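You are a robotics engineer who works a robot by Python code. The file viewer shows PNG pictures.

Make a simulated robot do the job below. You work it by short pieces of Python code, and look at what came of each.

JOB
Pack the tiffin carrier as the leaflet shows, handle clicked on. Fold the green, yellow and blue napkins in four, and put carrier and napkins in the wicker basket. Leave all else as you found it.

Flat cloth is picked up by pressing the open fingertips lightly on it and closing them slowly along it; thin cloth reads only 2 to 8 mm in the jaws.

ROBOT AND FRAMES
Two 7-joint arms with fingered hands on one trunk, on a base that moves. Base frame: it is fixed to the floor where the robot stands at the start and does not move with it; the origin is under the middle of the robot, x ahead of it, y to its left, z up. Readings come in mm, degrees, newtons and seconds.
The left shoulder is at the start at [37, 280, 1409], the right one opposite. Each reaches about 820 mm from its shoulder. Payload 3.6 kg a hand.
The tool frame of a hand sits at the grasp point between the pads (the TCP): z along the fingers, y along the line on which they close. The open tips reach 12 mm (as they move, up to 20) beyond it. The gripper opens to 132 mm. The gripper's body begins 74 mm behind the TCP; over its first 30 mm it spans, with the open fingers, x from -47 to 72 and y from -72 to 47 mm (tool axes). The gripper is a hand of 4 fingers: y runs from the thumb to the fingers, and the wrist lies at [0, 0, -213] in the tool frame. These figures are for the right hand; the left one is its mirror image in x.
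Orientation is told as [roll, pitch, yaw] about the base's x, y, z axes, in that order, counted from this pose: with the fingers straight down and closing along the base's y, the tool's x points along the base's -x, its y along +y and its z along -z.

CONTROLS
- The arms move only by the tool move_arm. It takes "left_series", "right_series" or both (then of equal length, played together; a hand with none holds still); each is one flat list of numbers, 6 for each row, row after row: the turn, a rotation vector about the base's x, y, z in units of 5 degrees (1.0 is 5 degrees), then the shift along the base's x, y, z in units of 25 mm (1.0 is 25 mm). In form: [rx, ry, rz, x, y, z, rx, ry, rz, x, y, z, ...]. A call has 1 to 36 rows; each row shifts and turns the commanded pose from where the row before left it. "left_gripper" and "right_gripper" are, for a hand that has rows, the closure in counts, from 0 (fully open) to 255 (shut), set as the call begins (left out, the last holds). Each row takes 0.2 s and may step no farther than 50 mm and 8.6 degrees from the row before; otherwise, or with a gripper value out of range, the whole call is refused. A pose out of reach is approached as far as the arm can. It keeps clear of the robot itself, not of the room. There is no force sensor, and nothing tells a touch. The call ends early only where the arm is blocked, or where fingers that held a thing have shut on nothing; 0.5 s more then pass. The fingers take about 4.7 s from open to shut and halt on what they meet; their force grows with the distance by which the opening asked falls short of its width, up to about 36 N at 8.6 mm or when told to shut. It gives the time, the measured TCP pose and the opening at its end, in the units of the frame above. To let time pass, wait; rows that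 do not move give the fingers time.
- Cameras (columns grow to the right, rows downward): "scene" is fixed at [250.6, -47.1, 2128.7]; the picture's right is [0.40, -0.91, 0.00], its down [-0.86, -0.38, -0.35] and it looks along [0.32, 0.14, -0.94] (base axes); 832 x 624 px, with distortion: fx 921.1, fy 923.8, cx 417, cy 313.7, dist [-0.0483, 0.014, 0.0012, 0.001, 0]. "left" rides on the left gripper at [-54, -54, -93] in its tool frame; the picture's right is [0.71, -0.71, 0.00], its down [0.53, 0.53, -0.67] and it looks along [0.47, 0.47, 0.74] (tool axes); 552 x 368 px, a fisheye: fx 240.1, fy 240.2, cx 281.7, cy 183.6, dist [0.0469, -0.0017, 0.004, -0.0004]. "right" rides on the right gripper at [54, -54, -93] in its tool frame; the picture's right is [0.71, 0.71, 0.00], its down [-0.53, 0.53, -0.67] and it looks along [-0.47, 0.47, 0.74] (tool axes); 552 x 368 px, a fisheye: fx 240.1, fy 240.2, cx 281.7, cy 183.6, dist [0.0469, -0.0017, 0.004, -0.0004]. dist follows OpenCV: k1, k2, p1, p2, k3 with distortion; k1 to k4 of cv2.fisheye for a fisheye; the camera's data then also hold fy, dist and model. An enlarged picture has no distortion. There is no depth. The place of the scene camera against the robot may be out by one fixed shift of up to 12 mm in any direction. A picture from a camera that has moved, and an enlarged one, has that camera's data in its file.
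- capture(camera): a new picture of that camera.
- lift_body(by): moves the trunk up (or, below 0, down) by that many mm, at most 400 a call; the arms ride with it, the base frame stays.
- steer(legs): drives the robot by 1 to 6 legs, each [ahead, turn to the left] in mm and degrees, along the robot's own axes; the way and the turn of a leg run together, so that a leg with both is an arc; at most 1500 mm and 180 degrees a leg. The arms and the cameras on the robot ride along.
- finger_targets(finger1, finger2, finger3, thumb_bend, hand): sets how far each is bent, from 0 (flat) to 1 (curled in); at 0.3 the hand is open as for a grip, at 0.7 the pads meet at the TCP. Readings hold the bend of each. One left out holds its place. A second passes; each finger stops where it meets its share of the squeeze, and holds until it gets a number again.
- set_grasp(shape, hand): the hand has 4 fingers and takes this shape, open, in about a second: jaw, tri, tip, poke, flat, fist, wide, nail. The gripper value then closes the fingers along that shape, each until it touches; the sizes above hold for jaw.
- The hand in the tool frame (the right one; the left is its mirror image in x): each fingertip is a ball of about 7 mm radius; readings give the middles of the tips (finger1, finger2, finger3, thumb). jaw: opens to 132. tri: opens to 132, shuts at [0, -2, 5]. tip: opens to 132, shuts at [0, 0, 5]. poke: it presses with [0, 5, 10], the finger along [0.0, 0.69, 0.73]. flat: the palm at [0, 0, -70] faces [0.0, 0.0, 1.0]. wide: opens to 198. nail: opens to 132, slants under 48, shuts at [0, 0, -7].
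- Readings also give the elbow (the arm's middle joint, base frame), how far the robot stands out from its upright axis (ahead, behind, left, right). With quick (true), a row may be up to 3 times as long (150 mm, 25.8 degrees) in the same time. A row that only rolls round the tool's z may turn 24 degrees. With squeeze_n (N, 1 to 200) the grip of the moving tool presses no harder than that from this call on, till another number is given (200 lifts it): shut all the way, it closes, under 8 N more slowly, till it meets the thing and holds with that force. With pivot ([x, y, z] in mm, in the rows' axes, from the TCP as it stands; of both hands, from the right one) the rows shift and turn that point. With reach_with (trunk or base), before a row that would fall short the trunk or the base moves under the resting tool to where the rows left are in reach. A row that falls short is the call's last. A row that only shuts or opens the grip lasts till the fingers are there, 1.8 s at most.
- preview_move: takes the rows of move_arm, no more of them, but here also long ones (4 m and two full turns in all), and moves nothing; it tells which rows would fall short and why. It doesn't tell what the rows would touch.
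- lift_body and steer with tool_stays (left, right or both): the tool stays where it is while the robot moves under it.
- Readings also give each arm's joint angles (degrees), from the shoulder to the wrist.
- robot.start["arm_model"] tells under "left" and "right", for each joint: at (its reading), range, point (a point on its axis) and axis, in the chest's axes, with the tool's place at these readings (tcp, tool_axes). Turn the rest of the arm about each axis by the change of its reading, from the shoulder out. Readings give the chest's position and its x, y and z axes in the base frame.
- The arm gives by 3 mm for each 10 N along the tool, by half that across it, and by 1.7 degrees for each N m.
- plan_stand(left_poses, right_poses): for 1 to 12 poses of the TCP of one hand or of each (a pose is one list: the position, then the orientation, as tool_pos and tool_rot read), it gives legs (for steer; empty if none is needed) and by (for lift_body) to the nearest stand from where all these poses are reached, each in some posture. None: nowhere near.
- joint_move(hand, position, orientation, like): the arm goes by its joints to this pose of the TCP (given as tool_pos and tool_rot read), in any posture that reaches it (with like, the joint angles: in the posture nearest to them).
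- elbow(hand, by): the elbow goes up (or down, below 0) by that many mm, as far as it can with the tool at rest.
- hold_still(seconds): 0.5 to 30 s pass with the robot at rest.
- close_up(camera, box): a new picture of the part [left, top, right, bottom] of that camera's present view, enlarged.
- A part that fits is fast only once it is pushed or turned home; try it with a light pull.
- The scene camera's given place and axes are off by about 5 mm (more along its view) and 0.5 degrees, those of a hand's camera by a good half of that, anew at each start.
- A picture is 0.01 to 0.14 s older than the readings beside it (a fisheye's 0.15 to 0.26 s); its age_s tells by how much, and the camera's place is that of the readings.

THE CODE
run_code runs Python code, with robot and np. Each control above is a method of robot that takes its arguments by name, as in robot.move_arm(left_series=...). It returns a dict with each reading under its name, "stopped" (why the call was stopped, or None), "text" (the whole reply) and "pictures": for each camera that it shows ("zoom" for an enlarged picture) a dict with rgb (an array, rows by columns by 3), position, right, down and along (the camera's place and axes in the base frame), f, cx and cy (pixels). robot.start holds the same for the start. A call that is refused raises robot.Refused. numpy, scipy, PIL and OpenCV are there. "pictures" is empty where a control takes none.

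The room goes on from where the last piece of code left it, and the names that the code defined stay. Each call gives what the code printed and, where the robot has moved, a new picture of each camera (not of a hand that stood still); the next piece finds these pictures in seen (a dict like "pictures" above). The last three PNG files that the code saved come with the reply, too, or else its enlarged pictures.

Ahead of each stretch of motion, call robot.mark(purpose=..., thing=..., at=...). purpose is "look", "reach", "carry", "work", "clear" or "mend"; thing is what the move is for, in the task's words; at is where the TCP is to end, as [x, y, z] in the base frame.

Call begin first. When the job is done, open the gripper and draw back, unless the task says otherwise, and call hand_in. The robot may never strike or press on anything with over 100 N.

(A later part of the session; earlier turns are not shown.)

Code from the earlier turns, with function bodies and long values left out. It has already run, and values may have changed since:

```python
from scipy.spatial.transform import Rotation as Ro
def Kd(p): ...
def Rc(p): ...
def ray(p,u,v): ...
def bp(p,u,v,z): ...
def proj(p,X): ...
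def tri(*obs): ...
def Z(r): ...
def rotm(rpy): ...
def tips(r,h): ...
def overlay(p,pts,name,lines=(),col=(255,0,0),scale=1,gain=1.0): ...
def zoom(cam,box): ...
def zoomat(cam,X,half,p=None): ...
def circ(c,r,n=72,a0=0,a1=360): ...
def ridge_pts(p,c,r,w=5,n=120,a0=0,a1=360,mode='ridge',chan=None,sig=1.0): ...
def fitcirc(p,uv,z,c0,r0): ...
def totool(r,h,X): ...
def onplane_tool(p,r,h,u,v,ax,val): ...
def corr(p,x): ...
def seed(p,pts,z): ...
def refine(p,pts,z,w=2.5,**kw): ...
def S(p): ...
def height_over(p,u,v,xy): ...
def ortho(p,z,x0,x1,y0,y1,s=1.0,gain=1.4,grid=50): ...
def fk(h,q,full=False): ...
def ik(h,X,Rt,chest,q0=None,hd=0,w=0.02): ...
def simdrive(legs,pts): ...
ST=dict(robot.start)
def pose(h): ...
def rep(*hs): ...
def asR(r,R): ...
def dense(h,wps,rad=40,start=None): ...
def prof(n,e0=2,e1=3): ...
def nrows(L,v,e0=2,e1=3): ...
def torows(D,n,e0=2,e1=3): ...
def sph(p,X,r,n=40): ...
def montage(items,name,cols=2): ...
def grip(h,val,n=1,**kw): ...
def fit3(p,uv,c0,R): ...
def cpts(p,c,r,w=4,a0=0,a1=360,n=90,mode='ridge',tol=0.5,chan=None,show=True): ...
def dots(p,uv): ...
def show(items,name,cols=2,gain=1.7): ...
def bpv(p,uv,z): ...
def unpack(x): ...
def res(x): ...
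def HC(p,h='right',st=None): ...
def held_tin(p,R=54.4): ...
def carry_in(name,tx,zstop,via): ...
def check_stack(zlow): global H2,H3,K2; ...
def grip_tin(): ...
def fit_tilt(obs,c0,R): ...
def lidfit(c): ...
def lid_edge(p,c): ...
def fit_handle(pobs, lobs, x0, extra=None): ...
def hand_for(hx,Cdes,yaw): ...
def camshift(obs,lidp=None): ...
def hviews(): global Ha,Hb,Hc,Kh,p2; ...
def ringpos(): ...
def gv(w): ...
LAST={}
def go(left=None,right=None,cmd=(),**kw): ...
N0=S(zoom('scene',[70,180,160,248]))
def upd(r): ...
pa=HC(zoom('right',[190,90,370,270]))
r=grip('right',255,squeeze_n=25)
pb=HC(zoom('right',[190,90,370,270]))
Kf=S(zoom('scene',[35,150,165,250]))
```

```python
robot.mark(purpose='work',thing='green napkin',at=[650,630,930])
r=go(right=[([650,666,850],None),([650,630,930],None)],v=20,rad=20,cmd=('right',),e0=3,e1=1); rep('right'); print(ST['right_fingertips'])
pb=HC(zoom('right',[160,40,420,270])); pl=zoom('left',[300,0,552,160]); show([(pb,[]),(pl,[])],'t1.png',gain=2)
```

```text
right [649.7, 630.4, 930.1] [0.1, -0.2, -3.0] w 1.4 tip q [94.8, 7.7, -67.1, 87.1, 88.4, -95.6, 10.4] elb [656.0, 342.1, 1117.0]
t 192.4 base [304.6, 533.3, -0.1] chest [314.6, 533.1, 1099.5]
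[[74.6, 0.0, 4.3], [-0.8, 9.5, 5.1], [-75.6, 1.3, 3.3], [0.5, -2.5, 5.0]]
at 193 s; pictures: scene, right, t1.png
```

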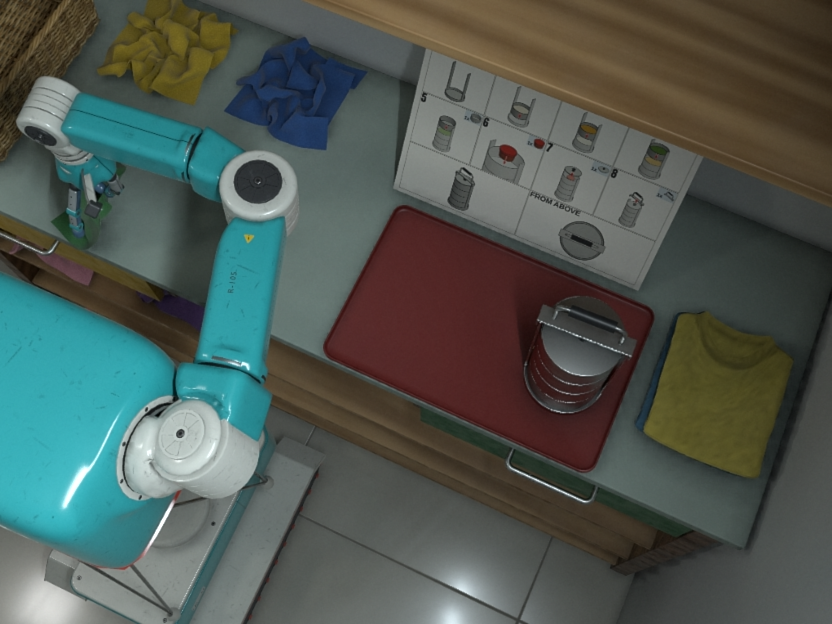

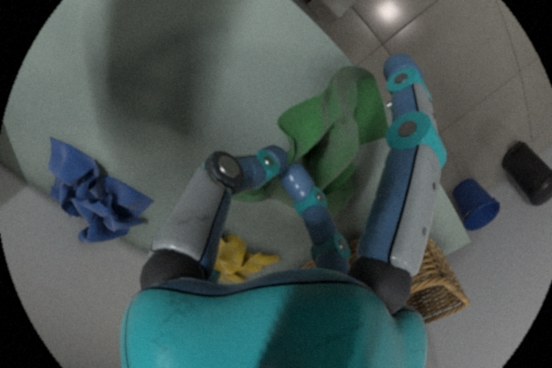

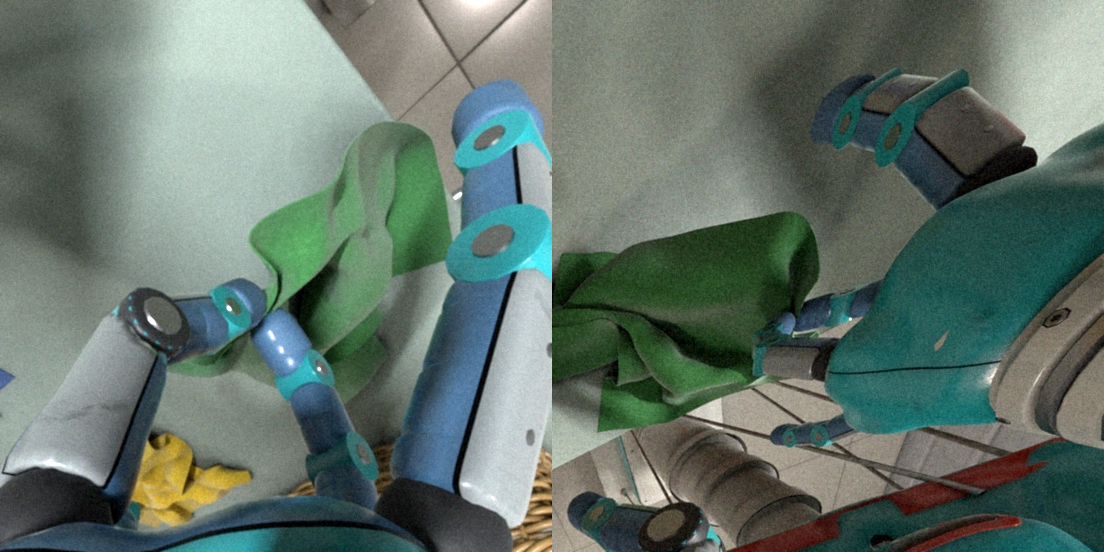

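```python
r=upd(robot.set_grasp(shape='tip',hand='left'))
robot.mark(purpose='work',thing='green napkin',at=[650,500,1200])
r=go(right=[([650,500,1200],[0,0,0])],left=[([700,810,1060],[0,0,45])],v=30,lg=gv(50),e0=1,e1=4,hold=2); rep()
Kf=S(zoom('scene',[0,20,330,290])); overlay(Kf,[],'t2.png',gain=1.8)
pl=zoom('left',[330,0,552,260]); overlay(pl,[],'t1.png',gain=2,scale=1.7)
pr=zoom('right',[160,0,420,240]); overlay(pr,[],'t3.png',gain=2,scale=1.5)
```

```text
left [699.8, 810.2, 1060.1] [0.2, 0.2, 44.9] w 49.9 tip q [89.4, 74.3, -56.0, 113.2, -69.3, 104.3, 17.6] elb [547.9, 1043.1, 1193.9]
right [649.7, 500.0, 1199.8] [0.1, 0.1, -0.2] w 1.4 tip q [126.2, 38.5, -67.3, 86.5, 127.1, -105.3, -5.9] elb [596.9, 231.0, 1320.8]
t 197.0 base [304.6, 533.3, -0.1] chest [314.5, 533.1, 1098.3]
at 198 s; pictures: scene, right, left, t2.png, t1.png, t3.png
```

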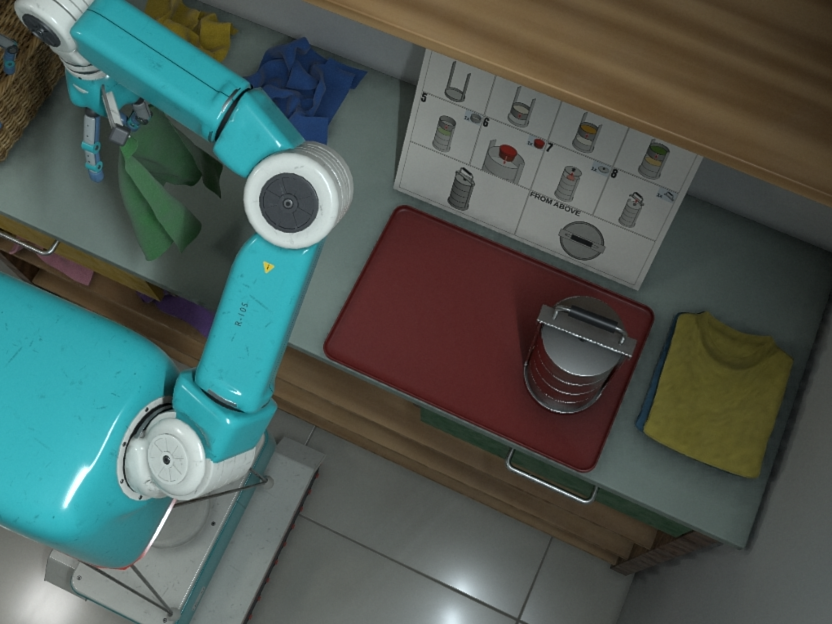

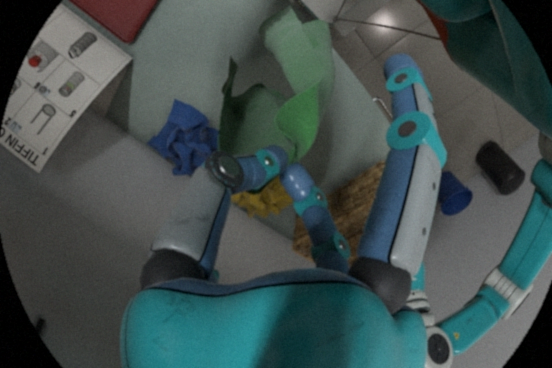

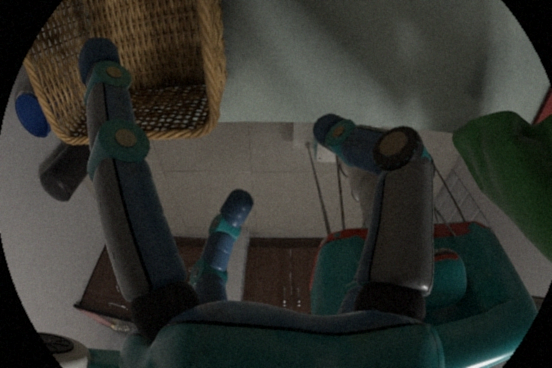

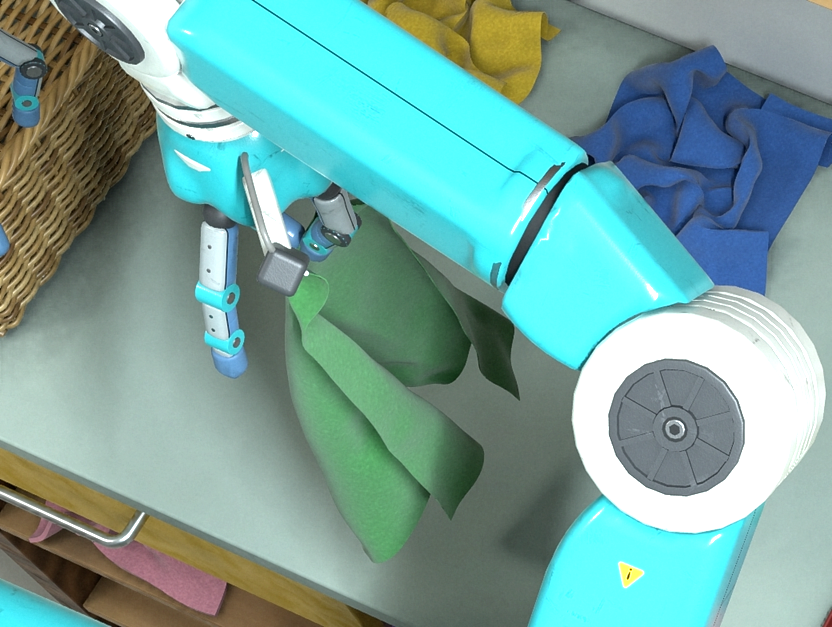

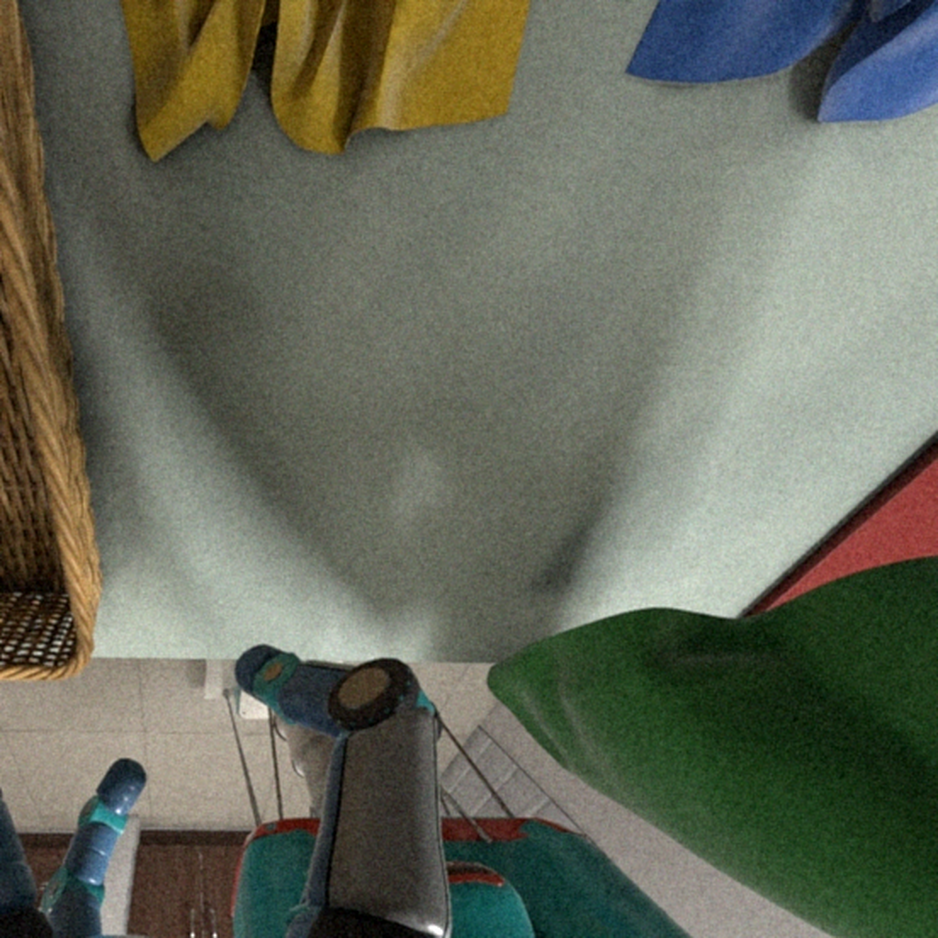

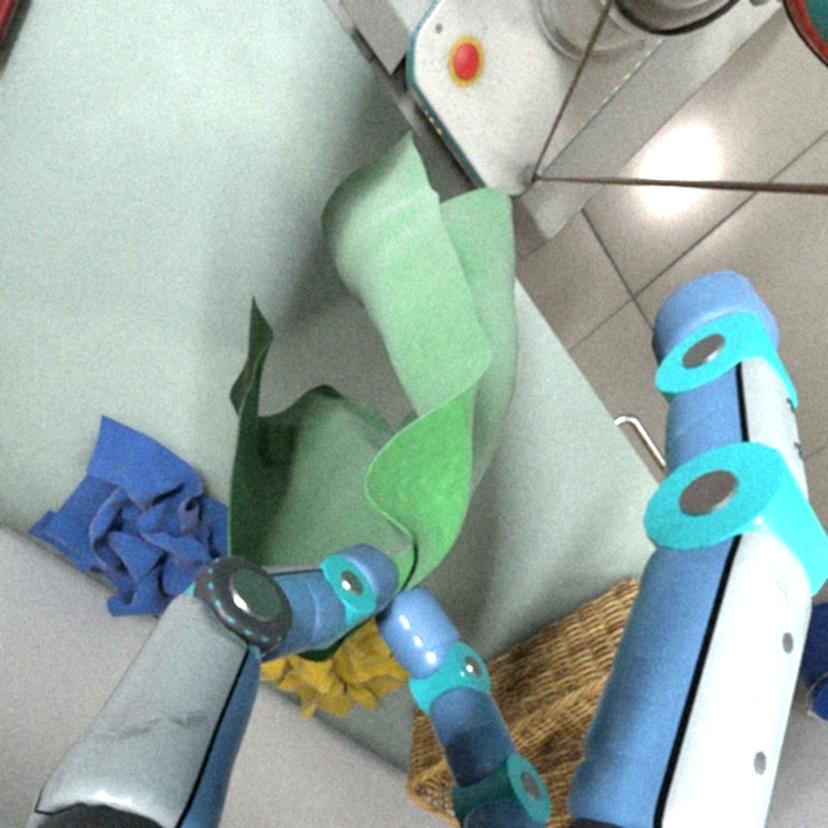

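```python
prc=HC(pr); P=pose('right')[0]+[0,3,-6]
for nm,ob in dict(A=[(Kf,451,520),(prc,411/1.5,130/1.5)],B=[(Kf,519,400),(prc,253/1.5,296/1.5)],bot=[(Kf,380,562),(pl,488/1.7,682/1.7)],bot2=[(Kf,380,562),(prc,500/1.5,190/1.5)],Afold=[(Kf,484,455),(prc,323/1.5,222/1.5)]).items():
    X,e=tri(*ob); print(nm,X,e,np.linalg.norm(X-P).round(0))
Kg=S(zoom('scene',[105,120,245,275])); overlay(Kg,[],'t2.png',gain=2.2,scale=1.3)
pl2=zoom('left',[440,90,552,260]); overlay(pl2,[],'t1.png',gain=3,scale=1.6)
```

```text
A [595.4 449.1 998.7] [9.5, 9.5] 210.0
B [683.  444.6 998.1] [5.5, 5.5] 207.0
bot [600.4 528.7 864.7] [1.8, 1.8] 334.0
bot2 [574.5 499.3 941.1] [6.0, 6.0] 264.0
Afold [ 640.1  447.  1001.7] [7.1, 7.1] 200.0
at 202 s; pictures: t2.png, t1.png
```

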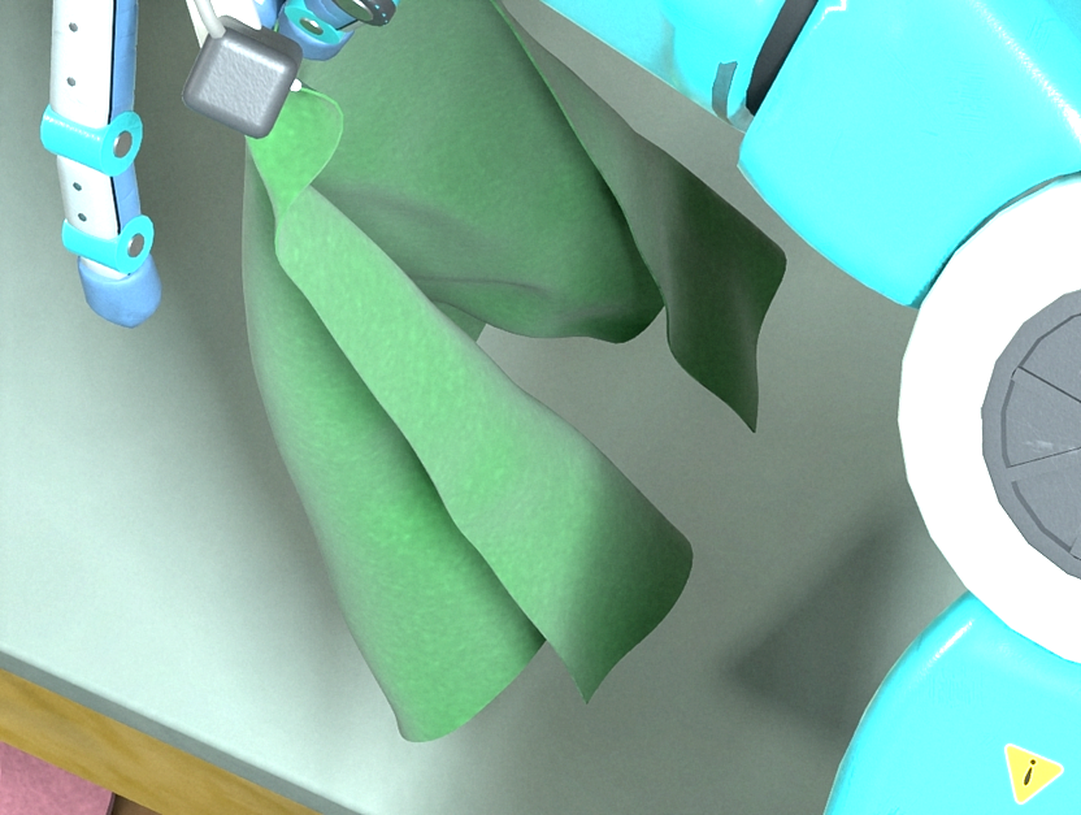

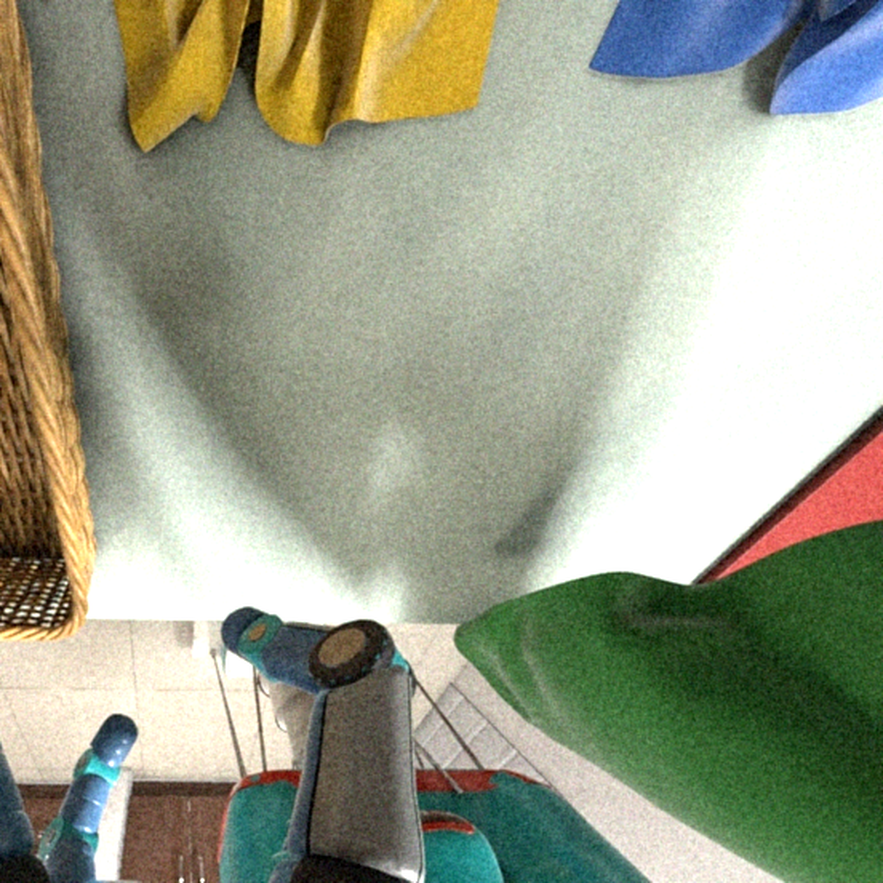

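```python
def RZ(a): return Ro.from_euler('z',a,degrees=True).as_matrix()
def RX(a): return Ro.from_euler('x',a,degrees=True).as_matrix()
def RY(a): return Ro.from_euler('y',a,degrees=True).as_matrix()
RL=RX(-62)@rotm([0,0,90])
robot.mark(purpose='reach',thing='green napkin',at=[655,630,1000])
kw=dict(right=[([700,450,1155],[0,0,-85])],left=[([655,630,1000],RL)],v=28,e0=3,e1=5)
go(dry=True,**kw)
r=go(lg=gv(56),**kw); rep()
```

```text
every row is in reach
left fingertips at the last pose, as now bent (base frame): [[654.0, 681.0, 921.0], [624.0, 625.0, 997.0], [655.0, 592.0, 1086.0], [686.0, 625.0, 997.0]]
right fingertips at the last pose, as now bent (base frame): [[692.0, 525.0, 1151.0], [709.0, 451.0, 1151.0], [706.0, 375.0, 1151.0], [697.0, 450.0, 1150.0]] 20
left [654.9, 629.7, 999.4] [0.3, 61.7, 90.3] w 56.4 tip q [60.0, 74.5, -53.6, 131.0, -58.5, 35.7, 51.9] elb [523.0, 1075.0, 1098.1]
right [699.8, 449.9, 1154.6] [-0.1, 0.1, -84.7] w 1.4 tip q [129.3, 47.2, -86.4, 90.7, 130.0, -93.9, 64.7] elb [579.9, 189.1, 1331.1]
t 206.8 base [304.6, 533.3, -0.1] chest [314.5, 533.0, 1098.6]
at 207 s; pictures: scene, right, left
```

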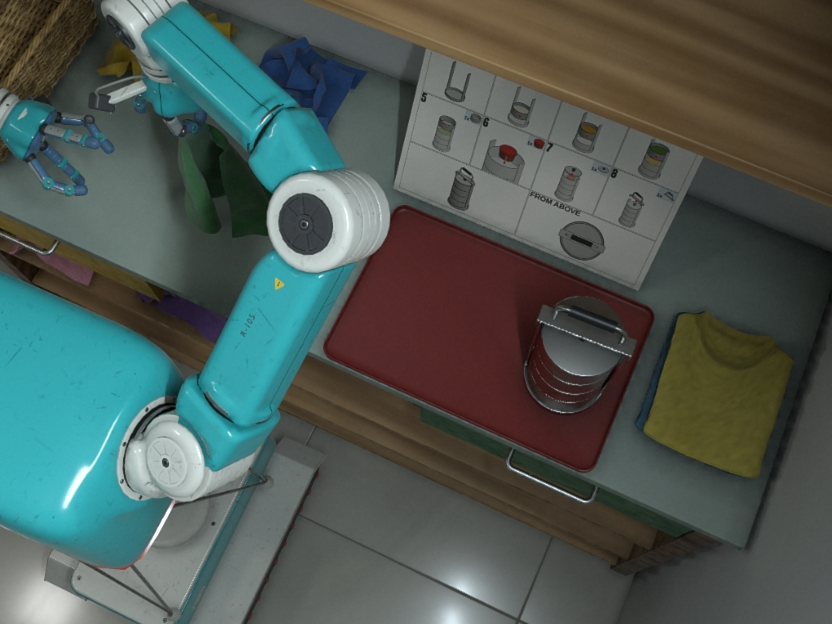

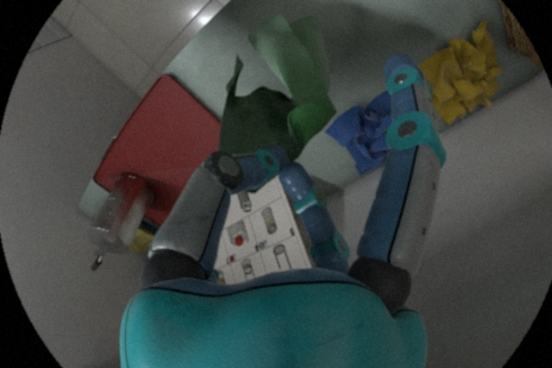

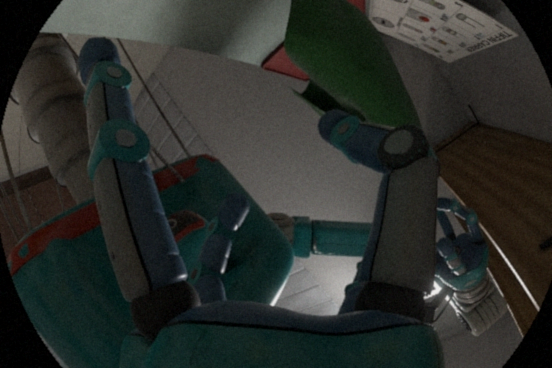

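```python
def views3(bs,bl,br,name='t1.png',gain=2.2):
    global Ks,Pl,Pr
    Ks=S(zoom('scene',bs)); Pl=HC(zoom('left',bl),'left'); Pr=HC(zoom('right',br))
    overlay(Ks,[],'t1.png',gain=gain); overlay(Pl,[],'t2.png',gain=gain+.6,scale=1.5); overlay(Pr,[],'t3.png',gain=gain,scale=1.5)
views3([130,110,310,260],[240,0,450,160],[200,0,370,170])
print(Pl['position'],robot.capture(camera='scene')['time'])
```

```text
Traceback (most recent call last):
  File "code91", line 6, in <module>
    print(Pl['position'],robot.capture(camera='scene')['time'])
                         ~~~~~~~~~~~~~~~~~~~~~~~~~~~~~^^^^^^^^
KeyError: 'time'
at 208 s; pictures: t1.png, t2.png, t3.png
```

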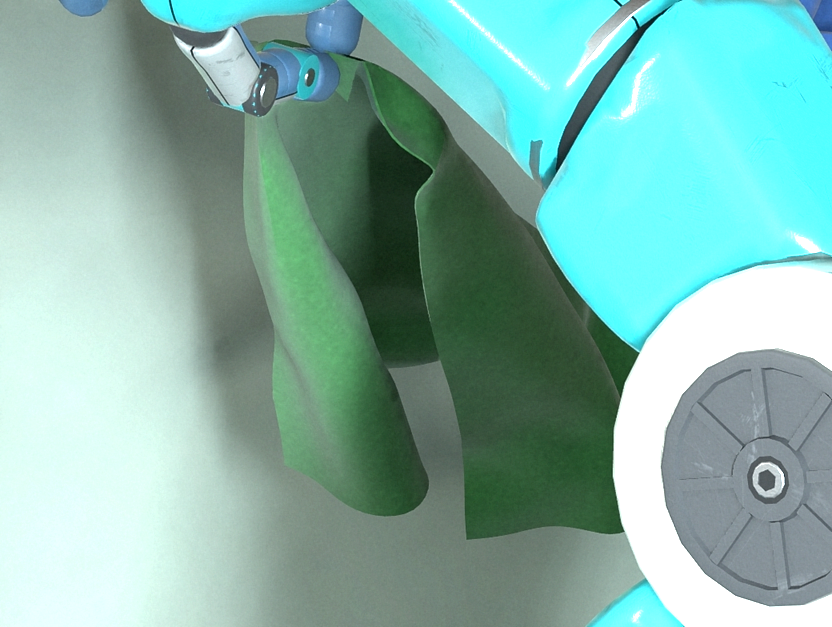

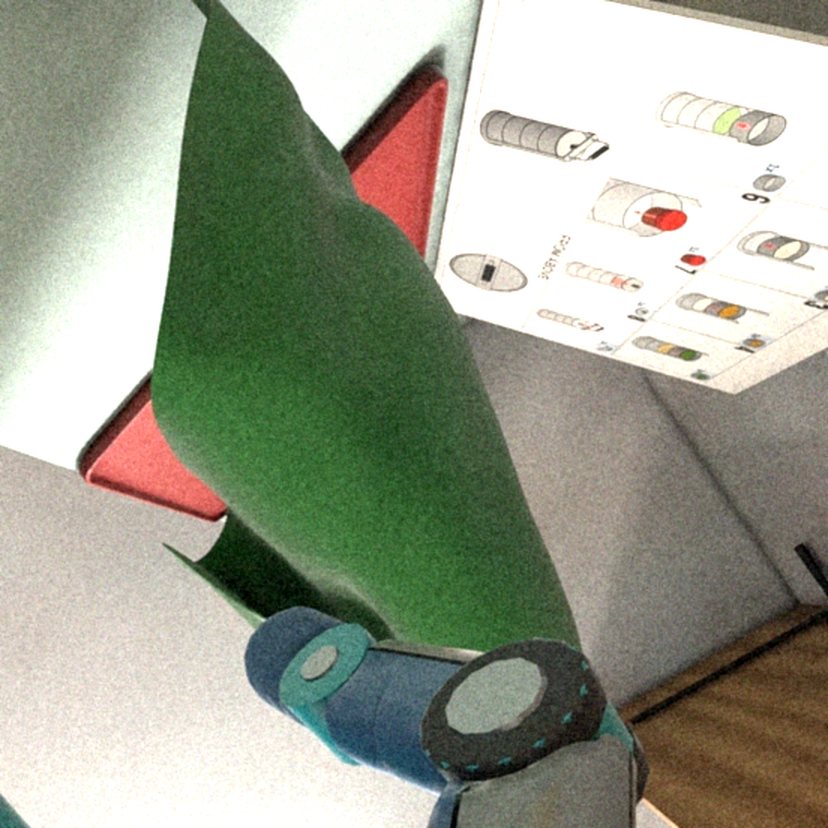

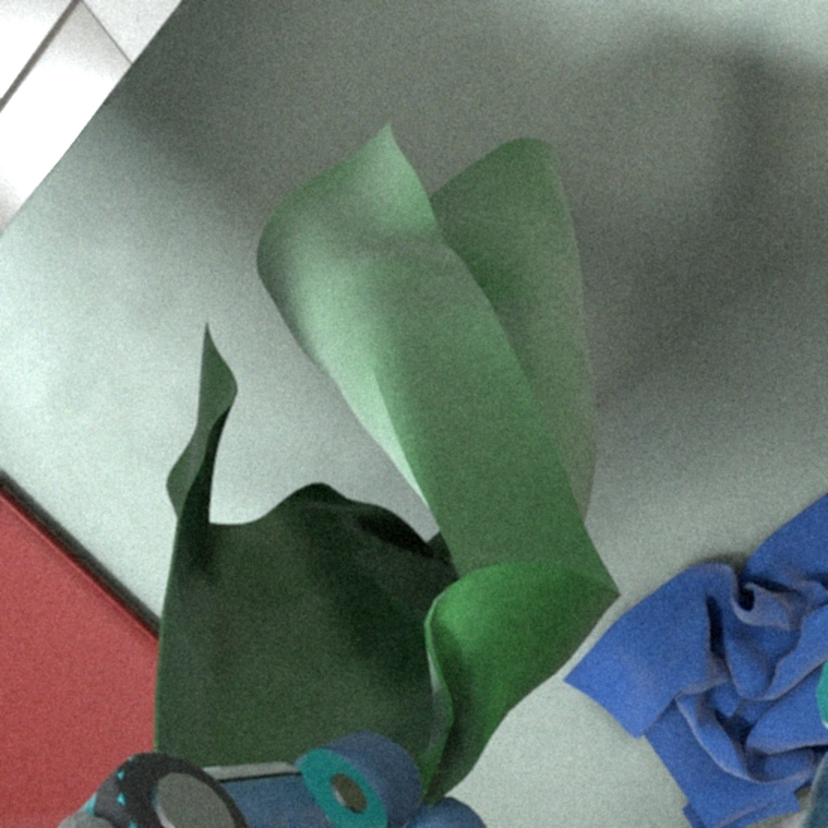

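```python
P=pose('right')[0]+[3,0,-6]
s=1/1.5
for nm,ob in dict(A=[(Ks,285,463),(Pr,388*s,123*s)],B=[(Ks,467,539),(Pr,206*s,322*s)],B3=[(Ks,467,539),(Pr,206*s,322*s),(Pl,163*s,543*s)],Bl=[(Ks,467,539),(Pl,163*s,543*s)],Afold=[(Ks,420,500),(Pr,260*s,245*s)],Amid=[(Ks,345,502),(Pr,325*s,172*s)],Aup=[(Ks,273,370),(Pr,432*s,200*s)]).items():
    X,e=tri(*ob); print(nm,X,e,np.linalg.norm(X-P).round(0),proj(Pl,X)[0]*1.5)
print('shelf',[Pl['position']+ray(Pl,u*s,v*s)*((1075-Pl['position'][0])/ray(Pl,u*s,v*s)[0]) for u,v in [(797,603)]],[Pl['position']+ray(Pl,u*s,v*s)*((-415-Pl['position'][1])/ray(Pl,u*s,v*s)[1]) for u,v in [(797,603),(620,707)]])
Pw=HC(zoom('left',[0,0,552,368]),'left'); overlay(Pw,[],'t1.png',gain=2.6,scale=1.7)
```

```text
A [648.2 488.5 942.7] [2.0, 2.0] 216.0 [160.4 564. ]
B [648.5 418.3 940.8] [2.0, 2.0] 217.0 [205.5 560.6]
B3 [646.7 420.3 926.8] [8.1, 4.5, 9.1] 231.0 [182.6 538.7]
Bl [647.5 425.1 925.2] [7.9, 7.9] 231.0 [178.8 534.2]
Afold [649.9 441.7 942.4] [7.1, 7.1] 213.0 [196.7 561. ]
Amid [646.2 467.6 932. ] [2.9, 2.9] 225.0 [156.2 546.1]
Aup [663.8 489.3 984.1] [1.0, 1.0] 174.0 [262.7 626.6]
shelf [array([1075. , -473.5, 1379.6])] [array([1057.3, -415. , 1361.1]), array([ 834.8, -415. , 1362.9])]
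at 208 s; pictures: t1.png
```

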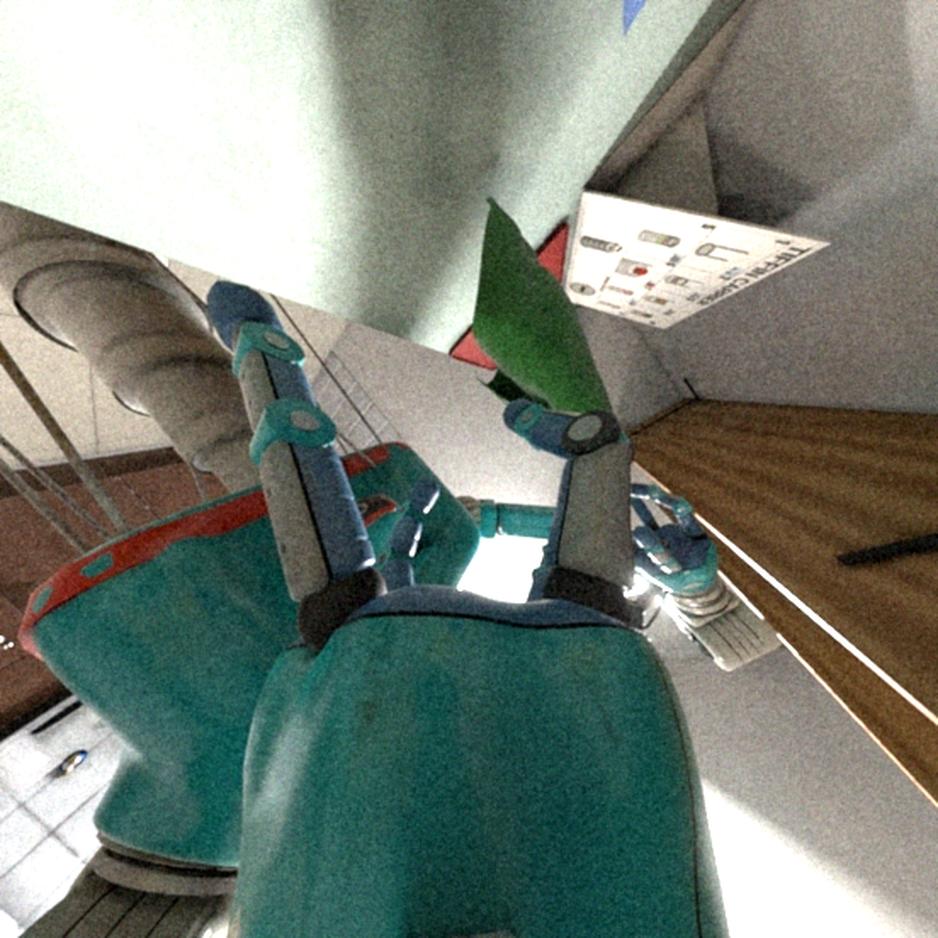

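```python
XA,e=tri((Ks,285,463),(Pr,388*s,123*s),(Pl,163*s,543*s)); print(XA,e,tri((Ks,285,463),(Pl,163*s,543*s)),tri((Pr,388*s,123*s),(Pl,163*s,543*s)))
print('up edge',tri((Ks,273,370),(Pr,432*s,200*s),(Pl,255*s,620*s)),'low edge',tri((Ks,345,502),(Pr,325*s,172*s),(Pl,200*s,560*s)))
print('left silhouette',tri((Pr,545*s,143*s),(Pl,155*s,400*s)),'bottom',tri((Pr,545*s,143*s),(Pw,490/1.7,198/1.7)))
print(ST['left_fingertips'],tips(ST,'left'))
Pl2=HC(zoom('left',[275,65,375,165]),'left'); overlay(Pl2,[XA]+list(tips(ST,'left')[[3]]),'t1.png',gain=3.2,scale=1.5)
```

```text
[650.5 489.  938.2] [0.9, 3.8, 3.1] (array([652.7, 489.4, 937.9]), [1.1, 1.1]) (array([650.1, 488.6, 937.7]), [3.5, 3.5])
up edge (array([664. , 489.9, 981.2]), [1.7, 0.9, 1.0]) low edge (array([648.1, 465.1, 944.1]), [4.7, 6.9, 8.0])
left silhouette (array([681.8, 520. , 913.6]), [2.3, 2.3]) bottom (array([716.7, 527.2, 861.2]), [31.0, 31.0])
[[-94.7, -0.3, -8.1], [-0.3, 35.2, 4.4], [94.4, 0.6, -7.7], [0.8, -33.9, 5.1]] [[ 655.   681.7  919.9]
 [ 619.7  625.9  997.1]
 [ 654.5  591.7 1086.2]
 [ 688.8  624.9  997.6]]
at 208 s; pictures: t1.png
```

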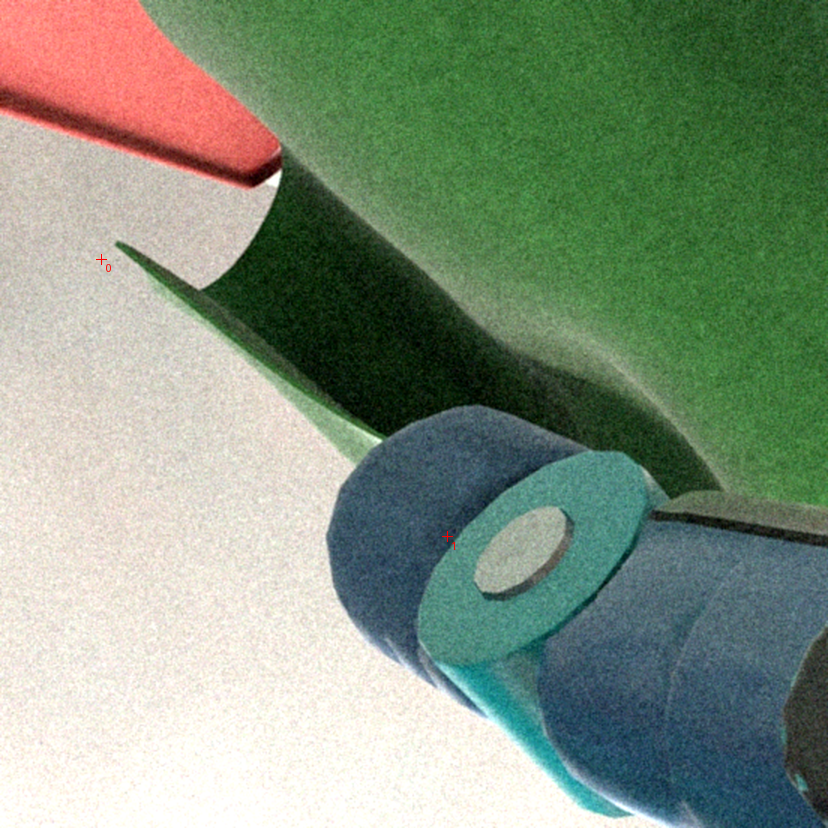

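```python
RL=RZ(15)@RX(-62)@rotm([0,0,90]); dz=RL[:,2]; Gp=np.array([654,473,955.]); Tp=Gp-5*dz
robot.mark(purpose='reach',thing='green napkin',at=Tp.round(1).tolist())
kw=dict(left=[(Tp+[-8,62,22],RL),(Tp,RL)],v=20,e0=1,e1=4,rad=30)
go(dry=True,**kw)
r=go(lg=gv(32),**kw); rep('left')
views3([140,130,270,250],[220,60,400,240],[200,0,370,170])
```

```text
every row is in reach
left fingertips at the last pose, as now bent (base frame): [[640.0, 526.0, 878.0], [620.0, 464.0, 955.0], [662.0, 441.0, 1045.0], [687.0, 482.0, 956.0]] 11
left [653.4, 476.7, 957.3] [-0.2, 62.0, 105.0] w 31.2 tip q [66.8, 42.0, -65.6, 132.1, -136.5, 43.3, 127.8] elb [624.2, 945.1, 1026.9]
t 210.0 base [304.6, 533.3, -0.1] chest [314.6, 533.0, 1097.8]
at 210 s; pictures: scene, left, t1.png, t2.png, t3.png
```

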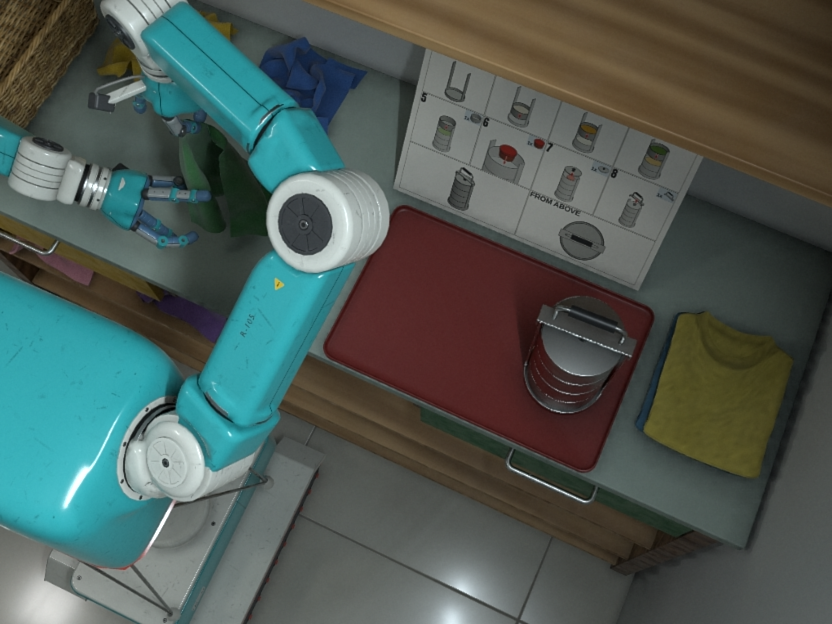

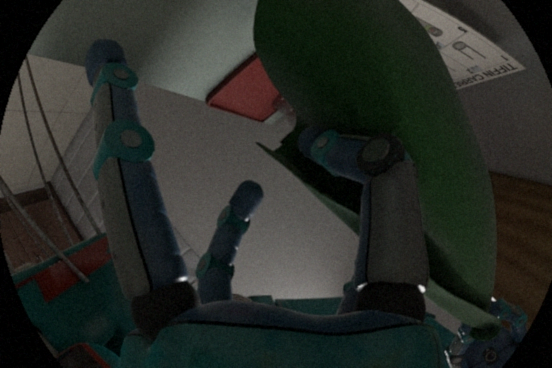

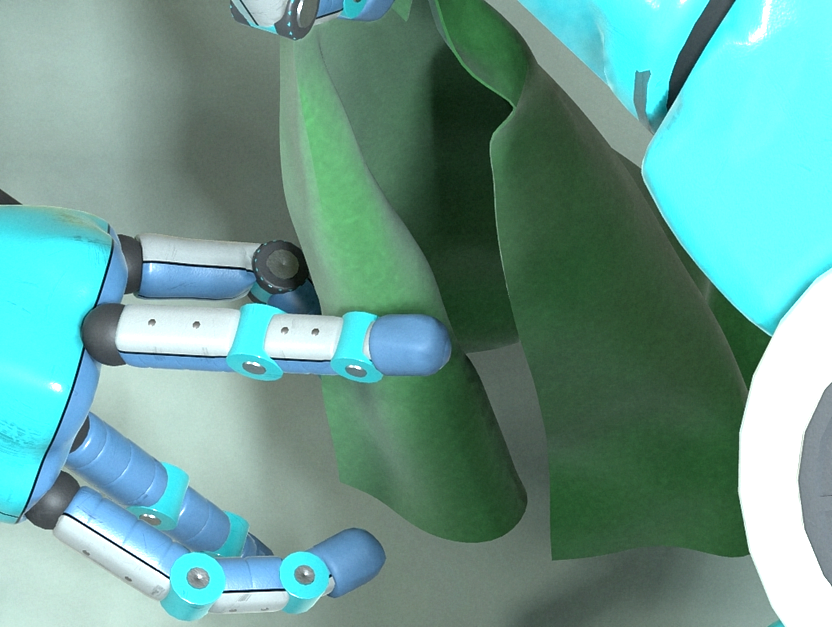

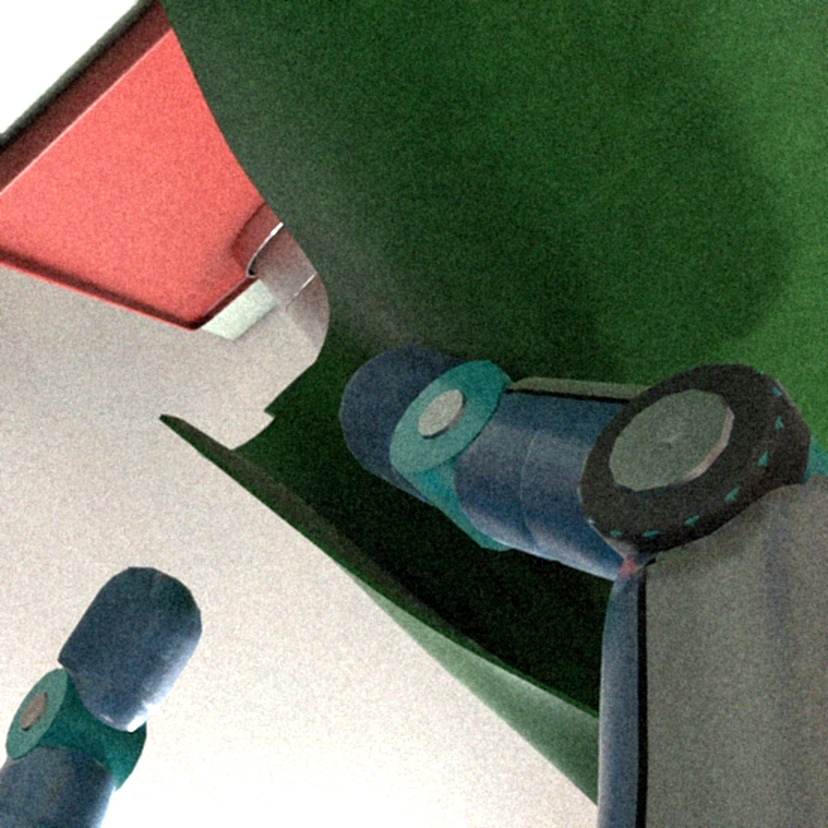

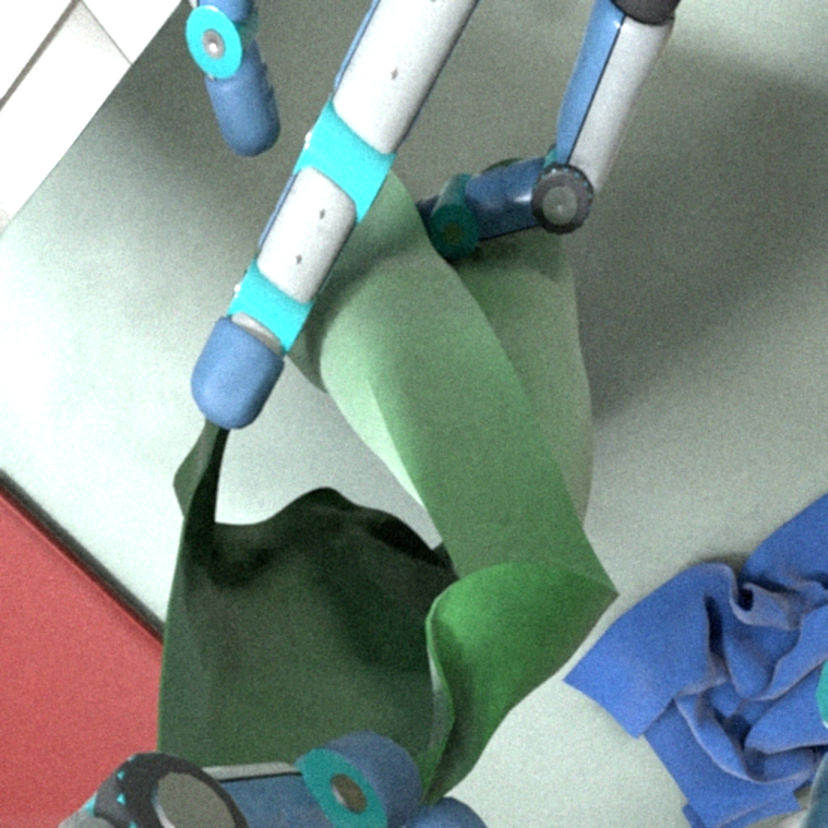

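```python
XA,e=tri((Ks,340,481),(Pl,160*s,416*s)); print(XA,e,totool(ST,'left',XA))
off=np.array([650.5,489,938.2])-XA; print('moved',-off)
Tp2=pose('left')[0]-off*0.8
r=go(left=[(Tp2,None)],v=6,e0=0,e1=0,lg=255,squeeze_n=25,hold=6); rep('left'); print(ST['left_fingertips'])
views3([140,130,270,250],[220,60,400,240],[200,0,370,170])
```

```text
[652.1 485.7 938. ] [1.3, 1.3] [-21.3  -1.1   1.1]
moved [ 1.6 -3.3 -0.2]
left [654.1, 475.0, 957.8] [-0.1, 62.0, 105.1] w 0.0 tip q [66.9, 41.5, -65.6, 131.7, -136.4, 43.4, 127.7] elb [625.0, 942.9, 1026.0]
t 212.8 base [304.6, 533.3, -0.1] chest [314.6, 533.2, 1097.8]
[[-92.1, -0.1, -5.3], [0.0, 3.3, 8.3], [92.0, 0.3, -4.9], [-0.1, -3.3, 6.2]]
at 213 s; pictures: scene, left, t1.png, t2.png, t3.png
```

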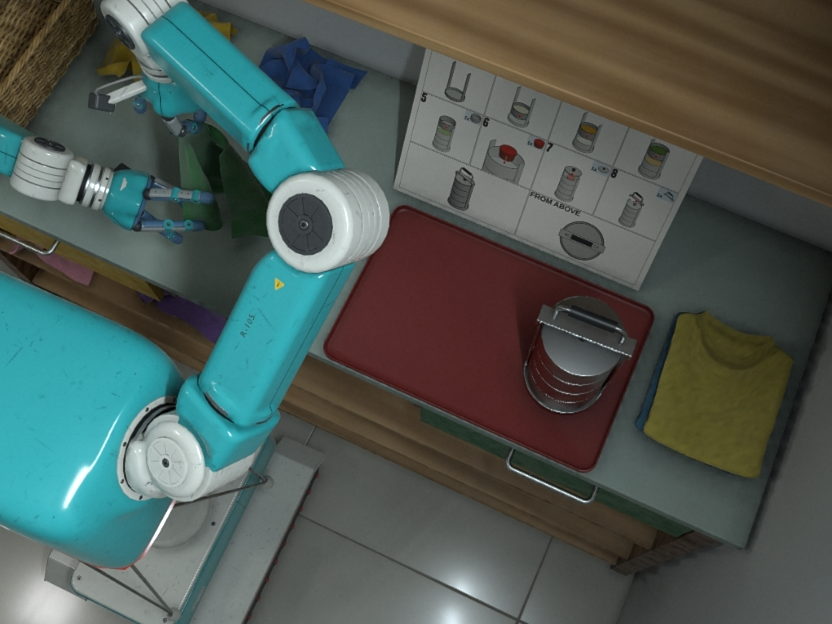

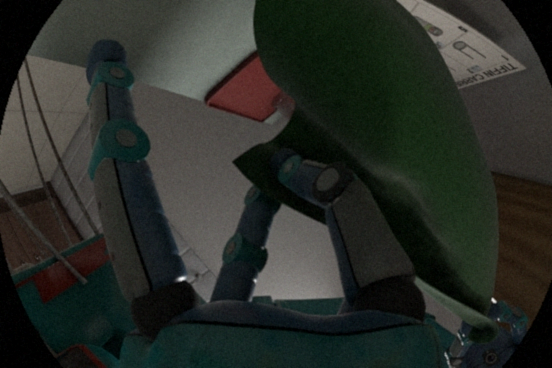

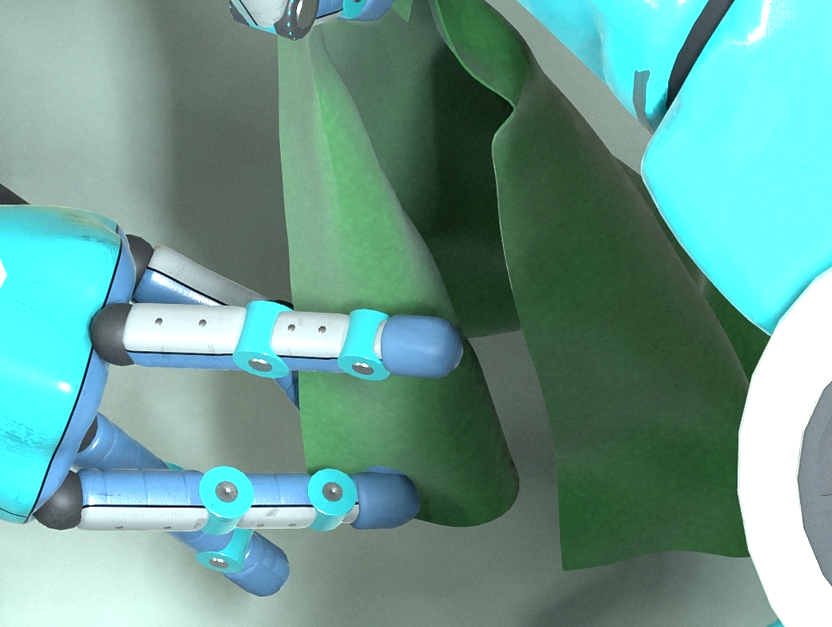

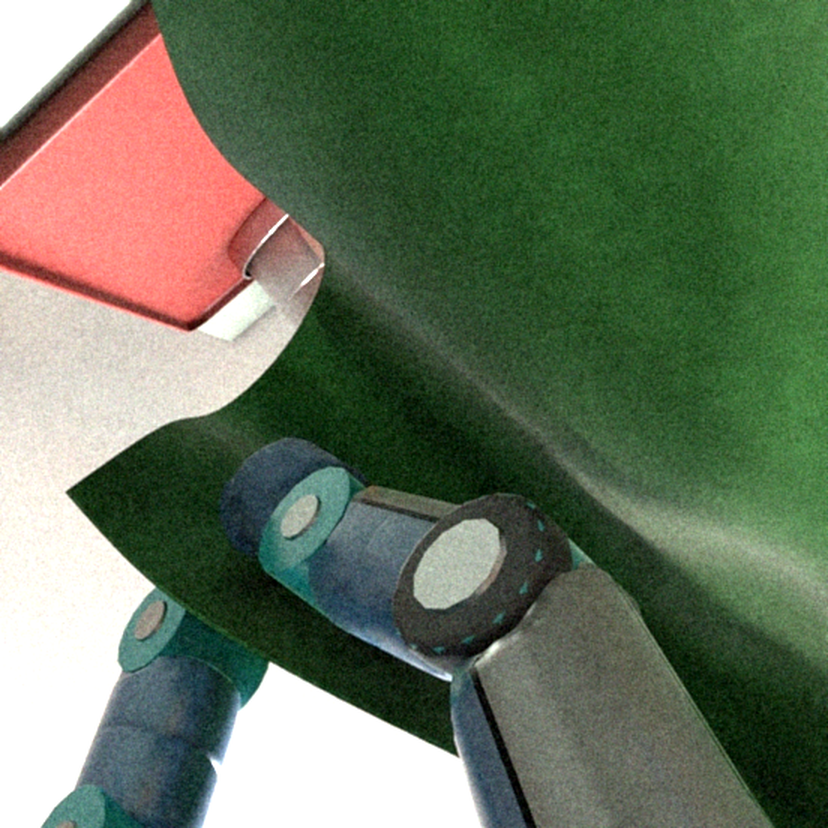

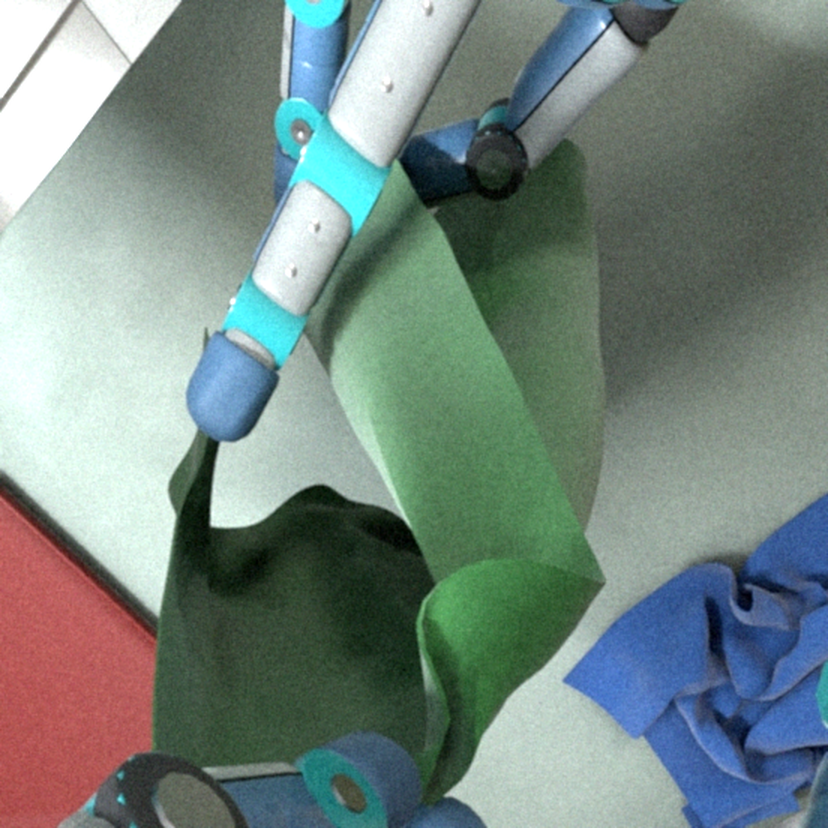

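```python
robot.mark(purpose='work',thing='green napkin',at=[600,535,1075])
RLm=RZ(5)@RX(-28)@rotm([0,0,90])
kw=dict(right=[([645,440,1140],[0,0,-72]),([600,437,1075],[0,0,-60])],left=[([622,585,1035],RLm),([600,632,1075],[0,0,90])],v=24,e0=2,e1=4,rad=60)
go(dry=True,**kw)
r=go(**kw); rep()
```

```text
every row is in reach
left fingertips at the last pose, as now bent (base frame): [[600.0, 717.0, 1077.0], [596.0, 631.0, 1066.0], [600.0, 545.0, 1077.0], [603.0, 631.0, 1069.0]]
right fingertips at the last pose, as now bent (base frame): [[562.0, 501.0, 1071.0], [608.0, 442.0, 1071.0], [638.0, 371.0, 1071.0], [597.0, 435.0, 1070.0]] 17
left [600.6, 631.4, 1074.6] [0.0, -0.2, 90.1] w 0.0 tip q [111.5, 50.9, -66.0, 121.5, -59.2, 92.3, 97.4] elb [610.8, 918.9, 1263.9]
right [600.0, 436.7, 1074.8] [-0.1, -0.1, -59.8] w 1.4 tip q [124.6, 53.9, -81.5, 121.6, 126.6, -81.6, 60.3] elb [579.0, 149.8, 1315.0]
t 217.0 base [304.6, 533.3, -0.1] chest [314.4, 532.9, 1098.9]
at 217 s; pictures: scene, right, left
```

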